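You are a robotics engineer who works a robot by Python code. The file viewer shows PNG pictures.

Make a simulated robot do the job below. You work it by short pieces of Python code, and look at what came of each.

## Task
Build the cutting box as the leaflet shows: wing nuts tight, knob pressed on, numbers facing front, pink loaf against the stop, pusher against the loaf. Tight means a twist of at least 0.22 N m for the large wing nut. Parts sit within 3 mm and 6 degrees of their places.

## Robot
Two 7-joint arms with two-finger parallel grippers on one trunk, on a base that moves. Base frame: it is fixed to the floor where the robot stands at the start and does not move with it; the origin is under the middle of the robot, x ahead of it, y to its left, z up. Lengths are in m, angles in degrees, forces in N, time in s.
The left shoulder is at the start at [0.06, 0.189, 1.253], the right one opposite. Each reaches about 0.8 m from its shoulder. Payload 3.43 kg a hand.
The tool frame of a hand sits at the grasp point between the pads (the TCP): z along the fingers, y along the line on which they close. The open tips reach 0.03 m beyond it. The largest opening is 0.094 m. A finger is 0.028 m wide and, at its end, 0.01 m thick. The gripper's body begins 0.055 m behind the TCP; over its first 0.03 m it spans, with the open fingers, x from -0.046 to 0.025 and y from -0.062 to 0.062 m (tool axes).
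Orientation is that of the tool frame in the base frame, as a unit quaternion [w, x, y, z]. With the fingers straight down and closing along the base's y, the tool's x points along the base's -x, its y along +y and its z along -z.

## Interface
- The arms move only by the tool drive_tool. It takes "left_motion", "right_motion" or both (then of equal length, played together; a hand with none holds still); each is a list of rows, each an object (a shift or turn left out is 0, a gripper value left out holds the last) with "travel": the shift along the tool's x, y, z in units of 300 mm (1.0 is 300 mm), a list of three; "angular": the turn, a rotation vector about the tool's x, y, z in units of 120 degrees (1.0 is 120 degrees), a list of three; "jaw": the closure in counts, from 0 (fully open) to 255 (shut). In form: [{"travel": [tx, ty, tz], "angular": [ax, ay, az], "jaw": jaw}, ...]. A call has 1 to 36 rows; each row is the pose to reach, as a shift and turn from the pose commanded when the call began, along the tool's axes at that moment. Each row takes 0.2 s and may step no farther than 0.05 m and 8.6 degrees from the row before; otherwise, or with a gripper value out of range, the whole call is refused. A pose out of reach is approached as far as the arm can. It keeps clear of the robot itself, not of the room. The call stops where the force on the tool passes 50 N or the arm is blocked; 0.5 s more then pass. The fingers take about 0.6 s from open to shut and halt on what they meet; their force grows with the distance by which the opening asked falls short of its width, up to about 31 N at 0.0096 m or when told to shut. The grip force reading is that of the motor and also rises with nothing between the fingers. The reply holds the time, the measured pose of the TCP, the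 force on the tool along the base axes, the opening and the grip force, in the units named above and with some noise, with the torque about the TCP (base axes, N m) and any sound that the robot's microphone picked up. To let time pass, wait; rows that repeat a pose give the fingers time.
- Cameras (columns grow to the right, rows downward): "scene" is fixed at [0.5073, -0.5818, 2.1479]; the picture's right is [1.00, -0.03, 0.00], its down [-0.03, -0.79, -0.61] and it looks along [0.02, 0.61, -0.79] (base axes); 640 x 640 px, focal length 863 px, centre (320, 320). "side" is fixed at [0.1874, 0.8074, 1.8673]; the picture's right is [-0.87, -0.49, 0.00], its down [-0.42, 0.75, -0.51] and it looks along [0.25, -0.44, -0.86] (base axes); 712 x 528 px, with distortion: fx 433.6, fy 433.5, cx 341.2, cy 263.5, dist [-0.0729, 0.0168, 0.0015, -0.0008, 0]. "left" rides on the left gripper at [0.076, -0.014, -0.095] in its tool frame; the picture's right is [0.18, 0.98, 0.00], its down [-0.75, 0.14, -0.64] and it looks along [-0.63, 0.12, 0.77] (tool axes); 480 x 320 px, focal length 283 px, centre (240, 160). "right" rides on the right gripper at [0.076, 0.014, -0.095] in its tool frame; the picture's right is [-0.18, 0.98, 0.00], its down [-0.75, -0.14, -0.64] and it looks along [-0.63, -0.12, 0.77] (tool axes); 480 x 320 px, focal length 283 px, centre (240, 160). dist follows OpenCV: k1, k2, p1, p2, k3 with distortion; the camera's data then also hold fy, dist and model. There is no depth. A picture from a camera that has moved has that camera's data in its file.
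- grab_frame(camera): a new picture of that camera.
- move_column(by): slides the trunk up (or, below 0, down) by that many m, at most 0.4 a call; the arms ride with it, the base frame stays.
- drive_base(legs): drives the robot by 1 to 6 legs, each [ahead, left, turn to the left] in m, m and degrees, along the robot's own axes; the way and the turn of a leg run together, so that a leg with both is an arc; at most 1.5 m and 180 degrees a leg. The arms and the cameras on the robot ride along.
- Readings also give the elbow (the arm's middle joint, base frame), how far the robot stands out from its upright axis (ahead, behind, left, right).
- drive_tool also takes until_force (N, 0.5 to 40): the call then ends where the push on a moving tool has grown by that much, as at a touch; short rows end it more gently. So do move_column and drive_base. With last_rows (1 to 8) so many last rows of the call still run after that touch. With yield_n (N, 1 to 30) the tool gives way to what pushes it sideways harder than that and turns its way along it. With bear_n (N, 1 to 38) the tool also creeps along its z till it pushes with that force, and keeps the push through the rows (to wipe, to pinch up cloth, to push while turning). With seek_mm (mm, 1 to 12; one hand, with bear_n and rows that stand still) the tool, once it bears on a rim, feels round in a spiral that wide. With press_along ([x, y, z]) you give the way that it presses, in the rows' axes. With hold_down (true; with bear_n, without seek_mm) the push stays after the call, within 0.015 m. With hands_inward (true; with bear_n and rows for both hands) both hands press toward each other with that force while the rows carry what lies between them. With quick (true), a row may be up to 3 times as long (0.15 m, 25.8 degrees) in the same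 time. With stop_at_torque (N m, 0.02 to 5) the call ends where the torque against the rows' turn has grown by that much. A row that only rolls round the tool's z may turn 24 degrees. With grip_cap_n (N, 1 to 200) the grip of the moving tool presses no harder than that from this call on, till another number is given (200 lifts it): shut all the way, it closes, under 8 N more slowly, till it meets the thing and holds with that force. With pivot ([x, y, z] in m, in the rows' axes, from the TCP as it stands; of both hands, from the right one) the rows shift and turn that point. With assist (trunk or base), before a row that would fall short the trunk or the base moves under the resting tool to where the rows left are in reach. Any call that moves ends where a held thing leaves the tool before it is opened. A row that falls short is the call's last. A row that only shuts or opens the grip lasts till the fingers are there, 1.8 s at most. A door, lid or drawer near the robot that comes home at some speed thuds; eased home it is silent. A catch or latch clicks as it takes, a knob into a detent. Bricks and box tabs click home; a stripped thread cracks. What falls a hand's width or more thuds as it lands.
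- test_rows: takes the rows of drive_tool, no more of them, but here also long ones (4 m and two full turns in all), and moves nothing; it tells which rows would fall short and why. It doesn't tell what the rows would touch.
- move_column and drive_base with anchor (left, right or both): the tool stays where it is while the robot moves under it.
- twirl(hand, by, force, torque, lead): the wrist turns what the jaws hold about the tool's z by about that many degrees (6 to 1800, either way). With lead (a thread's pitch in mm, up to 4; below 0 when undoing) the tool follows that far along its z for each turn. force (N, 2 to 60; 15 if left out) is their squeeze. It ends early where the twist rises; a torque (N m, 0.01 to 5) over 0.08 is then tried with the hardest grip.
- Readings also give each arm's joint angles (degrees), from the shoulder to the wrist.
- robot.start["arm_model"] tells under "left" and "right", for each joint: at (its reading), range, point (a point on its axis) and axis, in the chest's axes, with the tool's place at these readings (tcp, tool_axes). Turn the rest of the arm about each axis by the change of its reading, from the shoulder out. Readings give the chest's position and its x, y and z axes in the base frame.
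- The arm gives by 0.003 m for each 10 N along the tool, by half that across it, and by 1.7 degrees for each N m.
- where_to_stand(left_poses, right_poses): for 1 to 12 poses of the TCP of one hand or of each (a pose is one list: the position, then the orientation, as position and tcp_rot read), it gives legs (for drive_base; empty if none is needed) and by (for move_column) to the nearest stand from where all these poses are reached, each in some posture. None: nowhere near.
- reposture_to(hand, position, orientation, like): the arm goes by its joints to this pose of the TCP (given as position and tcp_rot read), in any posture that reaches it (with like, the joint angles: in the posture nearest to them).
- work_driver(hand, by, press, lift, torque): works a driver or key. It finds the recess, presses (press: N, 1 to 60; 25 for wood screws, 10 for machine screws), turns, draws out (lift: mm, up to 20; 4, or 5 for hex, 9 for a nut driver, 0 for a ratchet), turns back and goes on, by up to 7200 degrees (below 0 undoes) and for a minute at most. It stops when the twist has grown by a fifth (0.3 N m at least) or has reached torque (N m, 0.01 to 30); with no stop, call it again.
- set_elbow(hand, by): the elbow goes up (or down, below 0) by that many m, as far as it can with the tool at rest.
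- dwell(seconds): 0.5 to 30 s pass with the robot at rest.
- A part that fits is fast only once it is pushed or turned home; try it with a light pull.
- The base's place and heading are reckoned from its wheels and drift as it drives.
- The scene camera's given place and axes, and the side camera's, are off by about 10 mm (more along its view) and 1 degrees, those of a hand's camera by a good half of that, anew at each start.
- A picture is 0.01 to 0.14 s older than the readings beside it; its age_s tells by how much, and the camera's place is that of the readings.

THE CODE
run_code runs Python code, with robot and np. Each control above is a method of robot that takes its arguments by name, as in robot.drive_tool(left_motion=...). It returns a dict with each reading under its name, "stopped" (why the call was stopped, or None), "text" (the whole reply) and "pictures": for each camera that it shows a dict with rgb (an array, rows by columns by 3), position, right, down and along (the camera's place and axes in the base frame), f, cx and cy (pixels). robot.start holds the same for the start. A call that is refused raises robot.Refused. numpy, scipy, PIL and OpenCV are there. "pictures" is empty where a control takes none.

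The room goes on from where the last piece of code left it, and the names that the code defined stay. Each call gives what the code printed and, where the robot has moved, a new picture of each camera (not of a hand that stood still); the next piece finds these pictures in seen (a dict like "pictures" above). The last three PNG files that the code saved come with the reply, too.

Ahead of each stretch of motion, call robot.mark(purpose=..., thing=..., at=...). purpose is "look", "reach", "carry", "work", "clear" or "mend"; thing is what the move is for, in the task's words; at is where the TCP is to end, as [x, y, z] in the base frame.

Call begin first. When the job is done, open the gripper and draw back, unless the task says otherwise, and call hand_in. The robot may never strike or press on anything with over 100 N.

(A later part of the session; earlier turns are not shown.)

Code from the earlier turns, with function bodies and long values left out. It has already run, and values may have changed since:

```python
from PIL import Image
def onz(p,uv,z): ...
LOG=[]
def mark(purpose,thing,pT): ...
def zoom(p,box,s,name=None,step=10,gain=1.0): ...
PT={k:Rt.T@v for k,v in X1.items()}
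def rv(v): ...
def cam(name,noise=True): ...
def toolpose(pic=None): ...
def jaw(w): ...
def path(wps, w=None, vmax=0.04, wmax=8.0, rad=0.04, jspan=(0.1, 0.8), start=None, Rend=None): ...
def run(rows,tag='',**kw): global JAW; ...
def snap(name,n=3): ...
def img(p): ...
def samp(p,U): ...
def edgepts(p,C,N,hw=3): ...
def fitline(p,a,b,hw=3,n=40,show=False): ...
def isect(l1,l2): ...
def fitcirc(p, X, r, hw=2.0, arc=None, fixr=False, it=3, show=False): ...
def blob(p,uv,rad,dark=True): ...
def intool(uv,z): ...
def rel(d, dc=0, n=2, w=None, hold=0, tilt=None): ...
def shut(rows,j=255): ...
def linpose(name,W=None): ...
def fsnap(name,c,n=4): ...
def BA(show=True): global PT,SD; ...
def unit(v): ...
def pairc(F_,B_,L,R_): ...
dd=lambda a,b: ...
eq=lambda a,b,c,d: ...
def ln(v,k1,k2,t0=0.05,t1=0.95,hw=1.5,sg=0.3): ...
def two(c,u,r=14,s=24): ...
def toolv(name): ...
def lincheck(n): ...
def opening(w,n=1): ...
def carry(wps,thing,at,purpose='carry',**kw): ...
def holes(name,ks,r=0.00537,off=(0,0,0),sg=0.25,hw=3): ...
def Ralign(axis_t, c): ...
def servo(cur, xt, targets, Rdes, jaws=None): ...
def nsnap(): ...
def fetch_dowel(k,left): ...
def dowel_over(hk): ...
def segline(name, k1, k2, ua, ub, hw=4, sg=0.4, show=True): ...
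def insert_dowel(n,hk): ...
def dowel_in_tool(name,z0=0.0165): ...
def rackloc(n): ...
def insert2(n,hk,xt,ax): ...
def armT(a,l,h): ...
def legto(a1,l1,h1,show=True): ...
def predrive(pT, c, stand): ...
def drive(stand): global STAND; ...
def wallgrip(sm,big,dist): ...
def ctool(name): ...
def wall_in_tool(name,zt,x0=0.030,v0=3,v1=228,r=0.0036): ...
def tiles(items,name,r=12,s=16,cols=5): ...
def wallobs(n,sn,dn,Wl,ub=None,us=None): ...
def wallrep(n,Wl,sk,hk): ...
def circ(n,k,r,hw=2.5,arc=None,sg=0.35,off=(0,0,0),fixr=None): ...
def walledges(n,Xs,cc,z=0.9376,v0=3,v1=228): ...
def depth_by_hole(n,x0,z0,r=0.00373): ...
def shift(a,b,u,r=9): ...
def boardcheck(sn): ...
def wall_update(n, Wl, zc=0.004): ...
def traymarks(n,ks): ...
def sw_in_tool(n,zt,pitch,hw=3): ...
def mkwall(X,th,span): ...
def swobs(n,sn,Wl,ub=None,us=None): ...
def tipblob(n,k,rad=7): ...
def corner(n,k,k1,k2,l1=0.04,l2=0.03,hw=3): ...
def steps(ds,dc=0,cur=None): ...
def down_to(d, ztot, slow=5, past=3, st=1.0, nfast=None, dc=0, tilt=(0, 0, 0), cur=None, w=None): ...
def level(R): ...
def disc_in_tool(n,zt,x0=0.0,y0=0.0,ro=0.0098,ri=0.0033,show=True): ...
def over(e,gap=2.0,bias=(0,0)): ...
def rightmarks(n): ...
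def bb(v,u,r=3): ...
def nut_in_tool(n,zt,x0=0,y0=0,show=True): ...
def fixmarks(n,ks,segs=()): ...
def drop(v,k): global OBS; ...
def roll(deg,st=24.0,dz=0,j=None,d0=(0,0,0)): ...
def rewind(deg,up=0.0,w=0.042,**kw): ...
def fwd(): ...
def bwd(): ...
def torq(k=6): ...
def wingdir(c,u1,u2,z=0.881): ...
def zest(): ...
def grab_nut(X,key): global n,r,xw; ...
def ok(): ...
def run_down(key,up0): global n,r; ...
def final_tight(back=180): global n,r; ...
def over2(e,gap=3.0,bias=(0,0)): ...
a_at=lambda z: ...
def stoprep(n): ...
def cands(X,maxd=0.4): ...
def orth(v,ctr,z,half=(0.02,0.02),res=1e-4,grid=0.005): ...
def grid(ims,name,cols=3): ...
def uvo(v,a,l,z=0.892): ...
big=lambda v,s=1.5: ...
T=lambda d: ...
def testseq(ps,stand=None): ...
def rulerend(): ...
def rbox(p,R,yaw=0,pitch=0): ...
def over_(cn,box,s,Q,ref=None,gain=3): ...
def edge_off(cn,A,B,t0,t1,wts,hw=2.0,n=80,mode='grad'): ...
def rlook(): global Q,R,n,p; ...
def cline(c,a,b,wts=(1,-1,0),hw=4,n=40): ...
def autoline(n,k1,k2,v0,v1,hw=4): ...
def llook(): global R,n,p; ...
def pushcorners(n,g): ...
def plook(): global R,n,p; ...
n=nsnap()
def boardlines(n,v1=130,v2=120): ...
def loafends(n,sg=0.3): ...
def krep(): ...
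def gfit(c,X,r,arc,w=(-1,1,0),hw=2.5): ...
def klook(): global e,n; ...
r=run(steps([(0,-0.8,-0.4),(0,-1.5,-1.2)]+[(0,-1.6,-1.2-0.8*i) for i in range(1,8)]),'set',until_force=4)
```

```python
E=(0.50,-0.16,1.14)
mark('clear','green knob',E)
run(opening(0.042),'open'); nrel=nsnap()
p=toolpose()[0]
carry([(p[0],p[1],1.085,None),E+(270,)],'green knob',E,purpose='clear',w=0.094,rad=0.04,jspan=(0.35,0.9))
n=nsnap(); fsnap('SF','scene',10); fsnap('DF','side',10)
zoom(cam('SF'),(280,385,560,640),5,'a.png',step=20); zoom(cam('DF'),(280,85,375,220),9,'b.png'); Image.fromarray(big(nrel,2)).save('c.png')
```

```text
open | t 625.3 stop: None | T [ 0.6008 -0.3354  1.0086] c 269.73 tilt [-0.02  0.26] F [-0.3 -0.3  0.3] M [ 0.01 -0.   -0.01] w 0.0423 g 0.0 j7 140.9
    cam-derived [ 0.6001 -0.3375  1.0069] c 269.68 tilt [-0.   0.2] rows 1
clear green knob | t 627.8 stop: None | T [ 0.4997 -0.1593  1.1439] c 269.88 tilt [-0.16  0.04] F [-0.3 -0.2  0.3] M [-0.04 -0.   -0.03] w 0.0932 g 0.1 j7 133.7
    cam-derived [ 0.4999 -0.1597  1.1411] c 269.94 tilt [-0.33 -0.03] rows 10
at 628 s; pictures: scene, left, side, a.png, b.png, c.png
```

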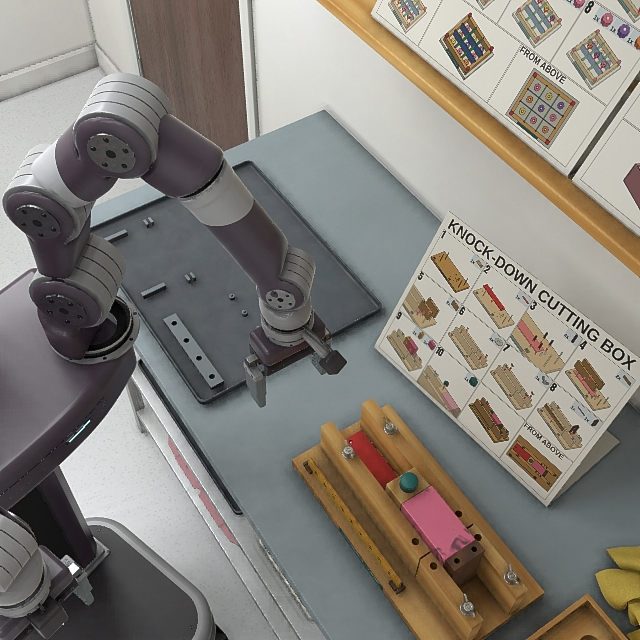

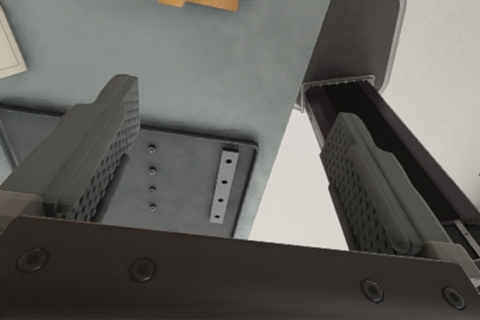

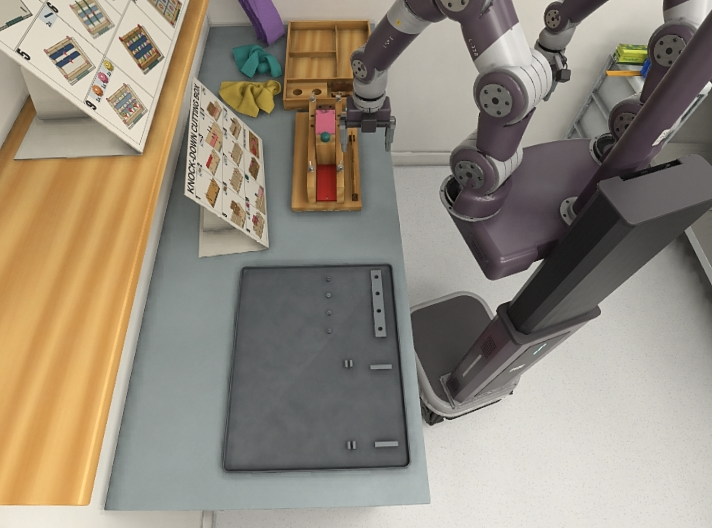

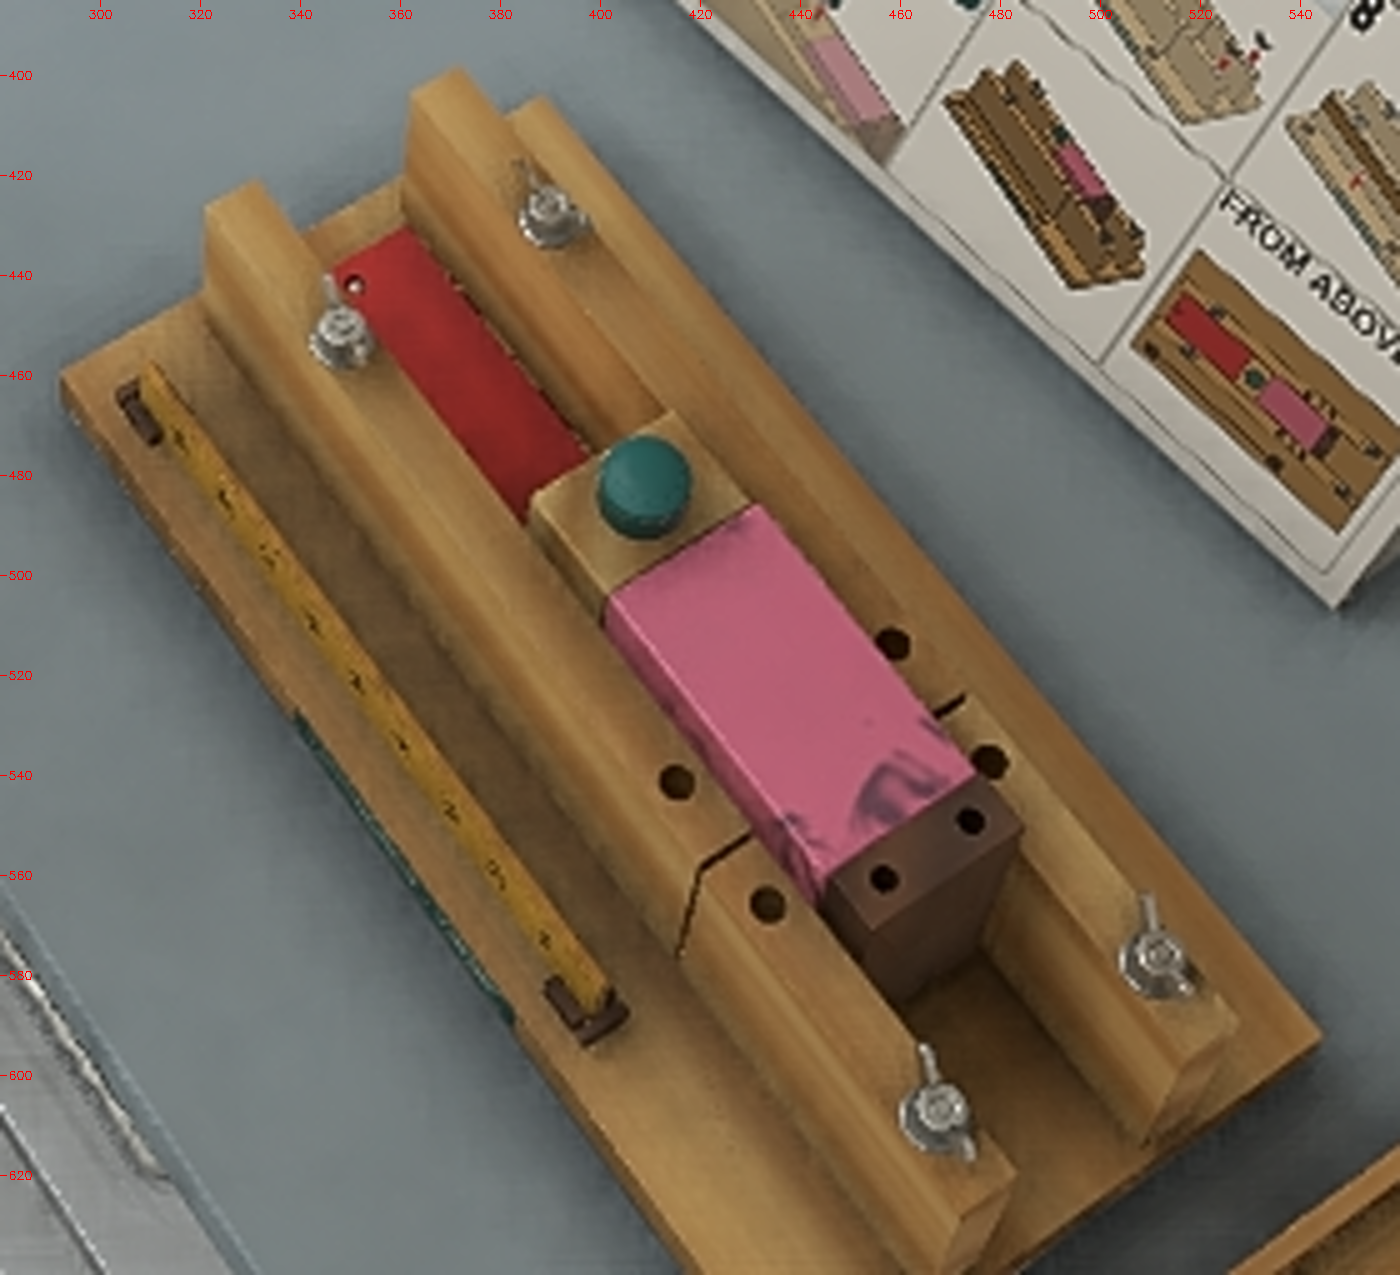

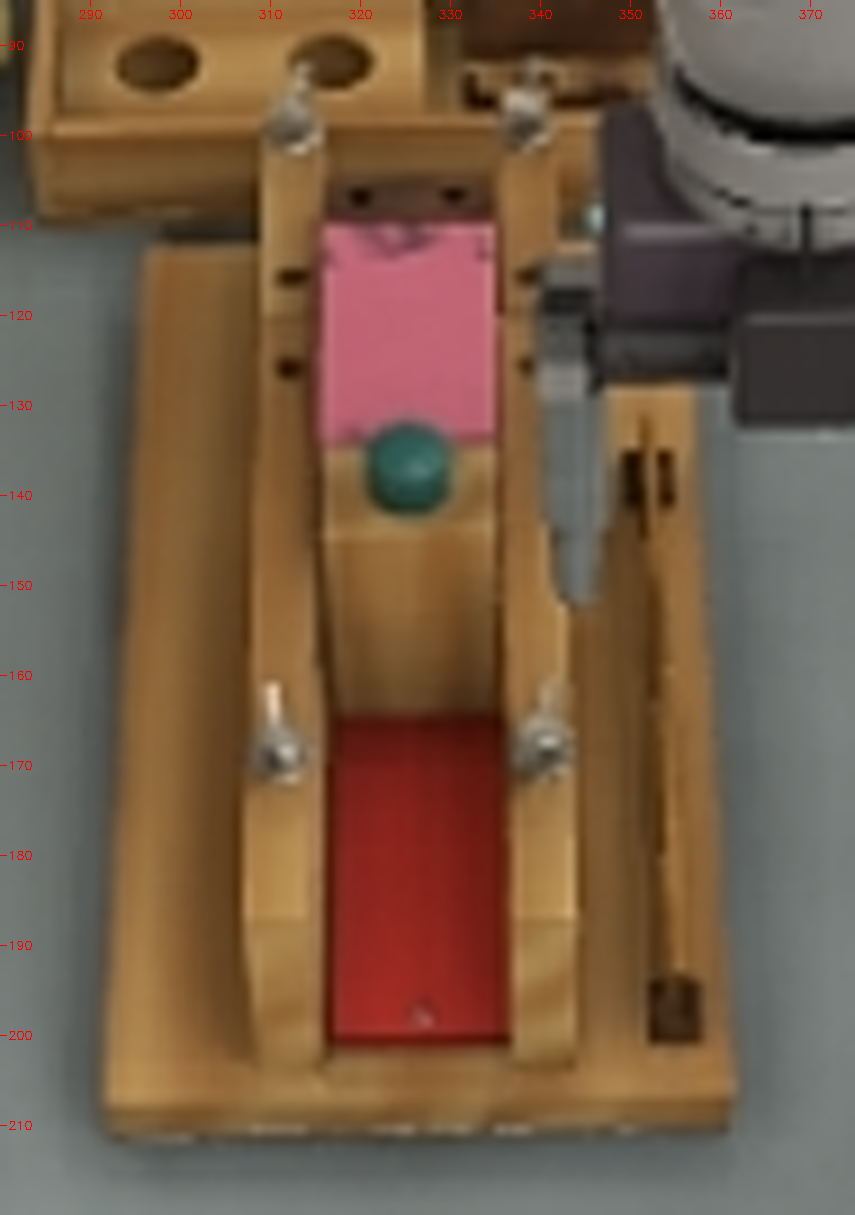

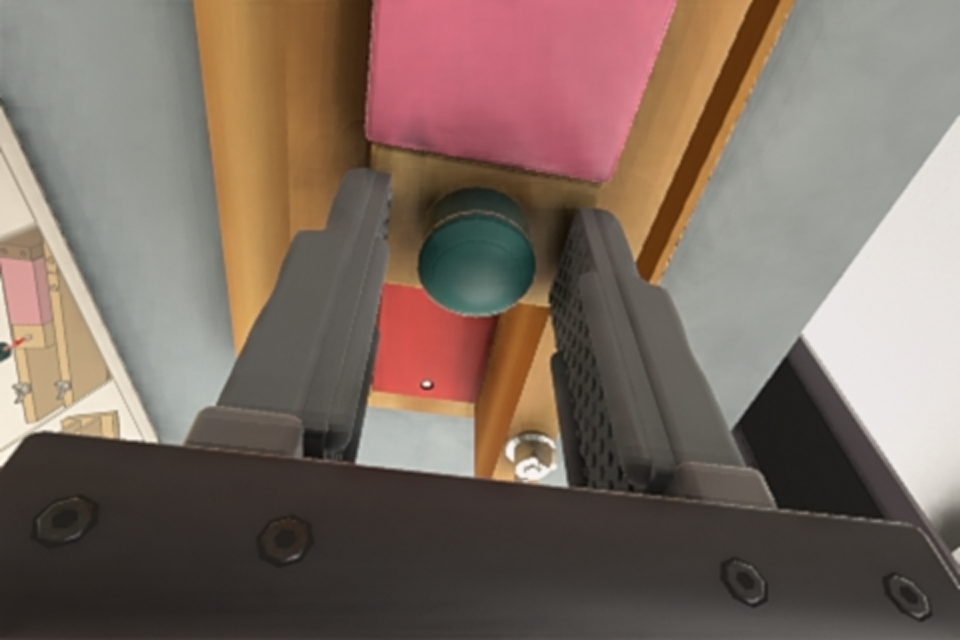

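```python
print([(t,x.get('heard'),x.get('clock')) for t,x in LOG if x.get('heard')])
boardcheck('SF')
print('pusher corner',shift('S193','SF',(388,486)),'stop',shift('S166','SF',(470,556)),'loaf',shift('S185','SF',(450,545)),'ruler',shift('S176','SF',(352,521)))
for cn in('D193','DF'):
    c=cam(cn); v=np.arange(158,172,0.05); I=np.mean([samp(c,np.c_[0*v+u,v])@[0,1,0] for u in range(320,333)],0); g=np.abs(np.gradient(I)); w=np.clip(g-0.5*g.max(),0,None); vv=w@v/w.sum()
    print(cn,'pusher foot row %.2f'%vv,onz(c,(326,vv),0.8872))
n=nrel; boardlines(n,150,110); loafends(n); BA(show=False)
c=cam(nrel); l=cline(c,(196,141.5),(212,143.5),(0,1,0),3); l2=cline(c,(256,150),(270,152),(0,1,0),3); print('pusher left top edge',onz(c,l[0],0.9712),onz(c,l[1],0.9712),'loaf end',PT['lqB'],PT['lqF'])
print(fitcirc(c,(0.600,-0.3355,0.988),0.0138,hw=4,show=True)[1])
grid([np.asarray(Image.fromarray(cam(k)['rgb']).resize((712,712 if k[0]=='S' else 528))) for k in('S0','SF')],'a.png',cols=2)
```

```text
[('onto pin', 'snap', 618.3)]
board shift px [array([-0.51,  0.1 ,  0.5 ]), array([-0.29,  0.14,  0.58]), array([-0.4 , -0.02,  0.94]), array([-0.38,  0.19,  0.91])]
pusher corner [-0.19 -0.09  0.98] stop [0.36 0.59 0.96] loaf [0.03 0.   1.  ] ruler [-0.12 -0.09  0.96]
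D193 pusher foot row 164.25 [ 0.6003 -0.3187  0.8872]
DF pusher foot row 164.29 [ 0.6003 -0.3185  0.8872]
line mad 0.09 g 18.1
mad 0.11 mad 0.19 mad 0.05 mad 0.09 [182.5  70.8] [304.9  92.2]
mad 0.14 mad 0.24 pusher left top edge [ 0.6196 -0.3153  0.9712] [ 0.6108 -0.3153  0.9712] loaf end [ 0.6291 -0.3551  0.9717] [ 0.5703 -0.3549  0.9715]
circ [ 0.5997 -0.3363  0.988 ] d 28.00 mm mad 0.23 mm
[ 0.5997 -0.3363  0.988 ]
at 628 s; pictures: a.png
```

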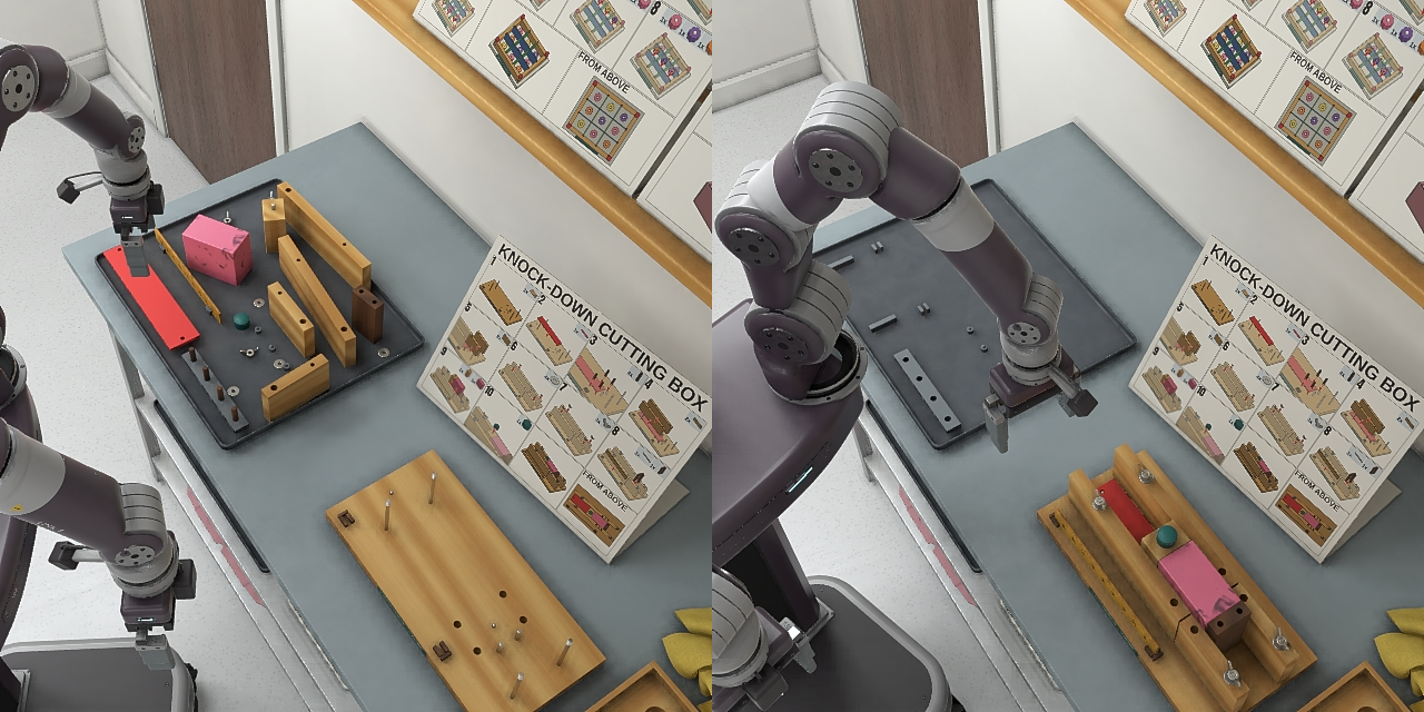

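Request:
hand_in()

```text
Handed in.
```

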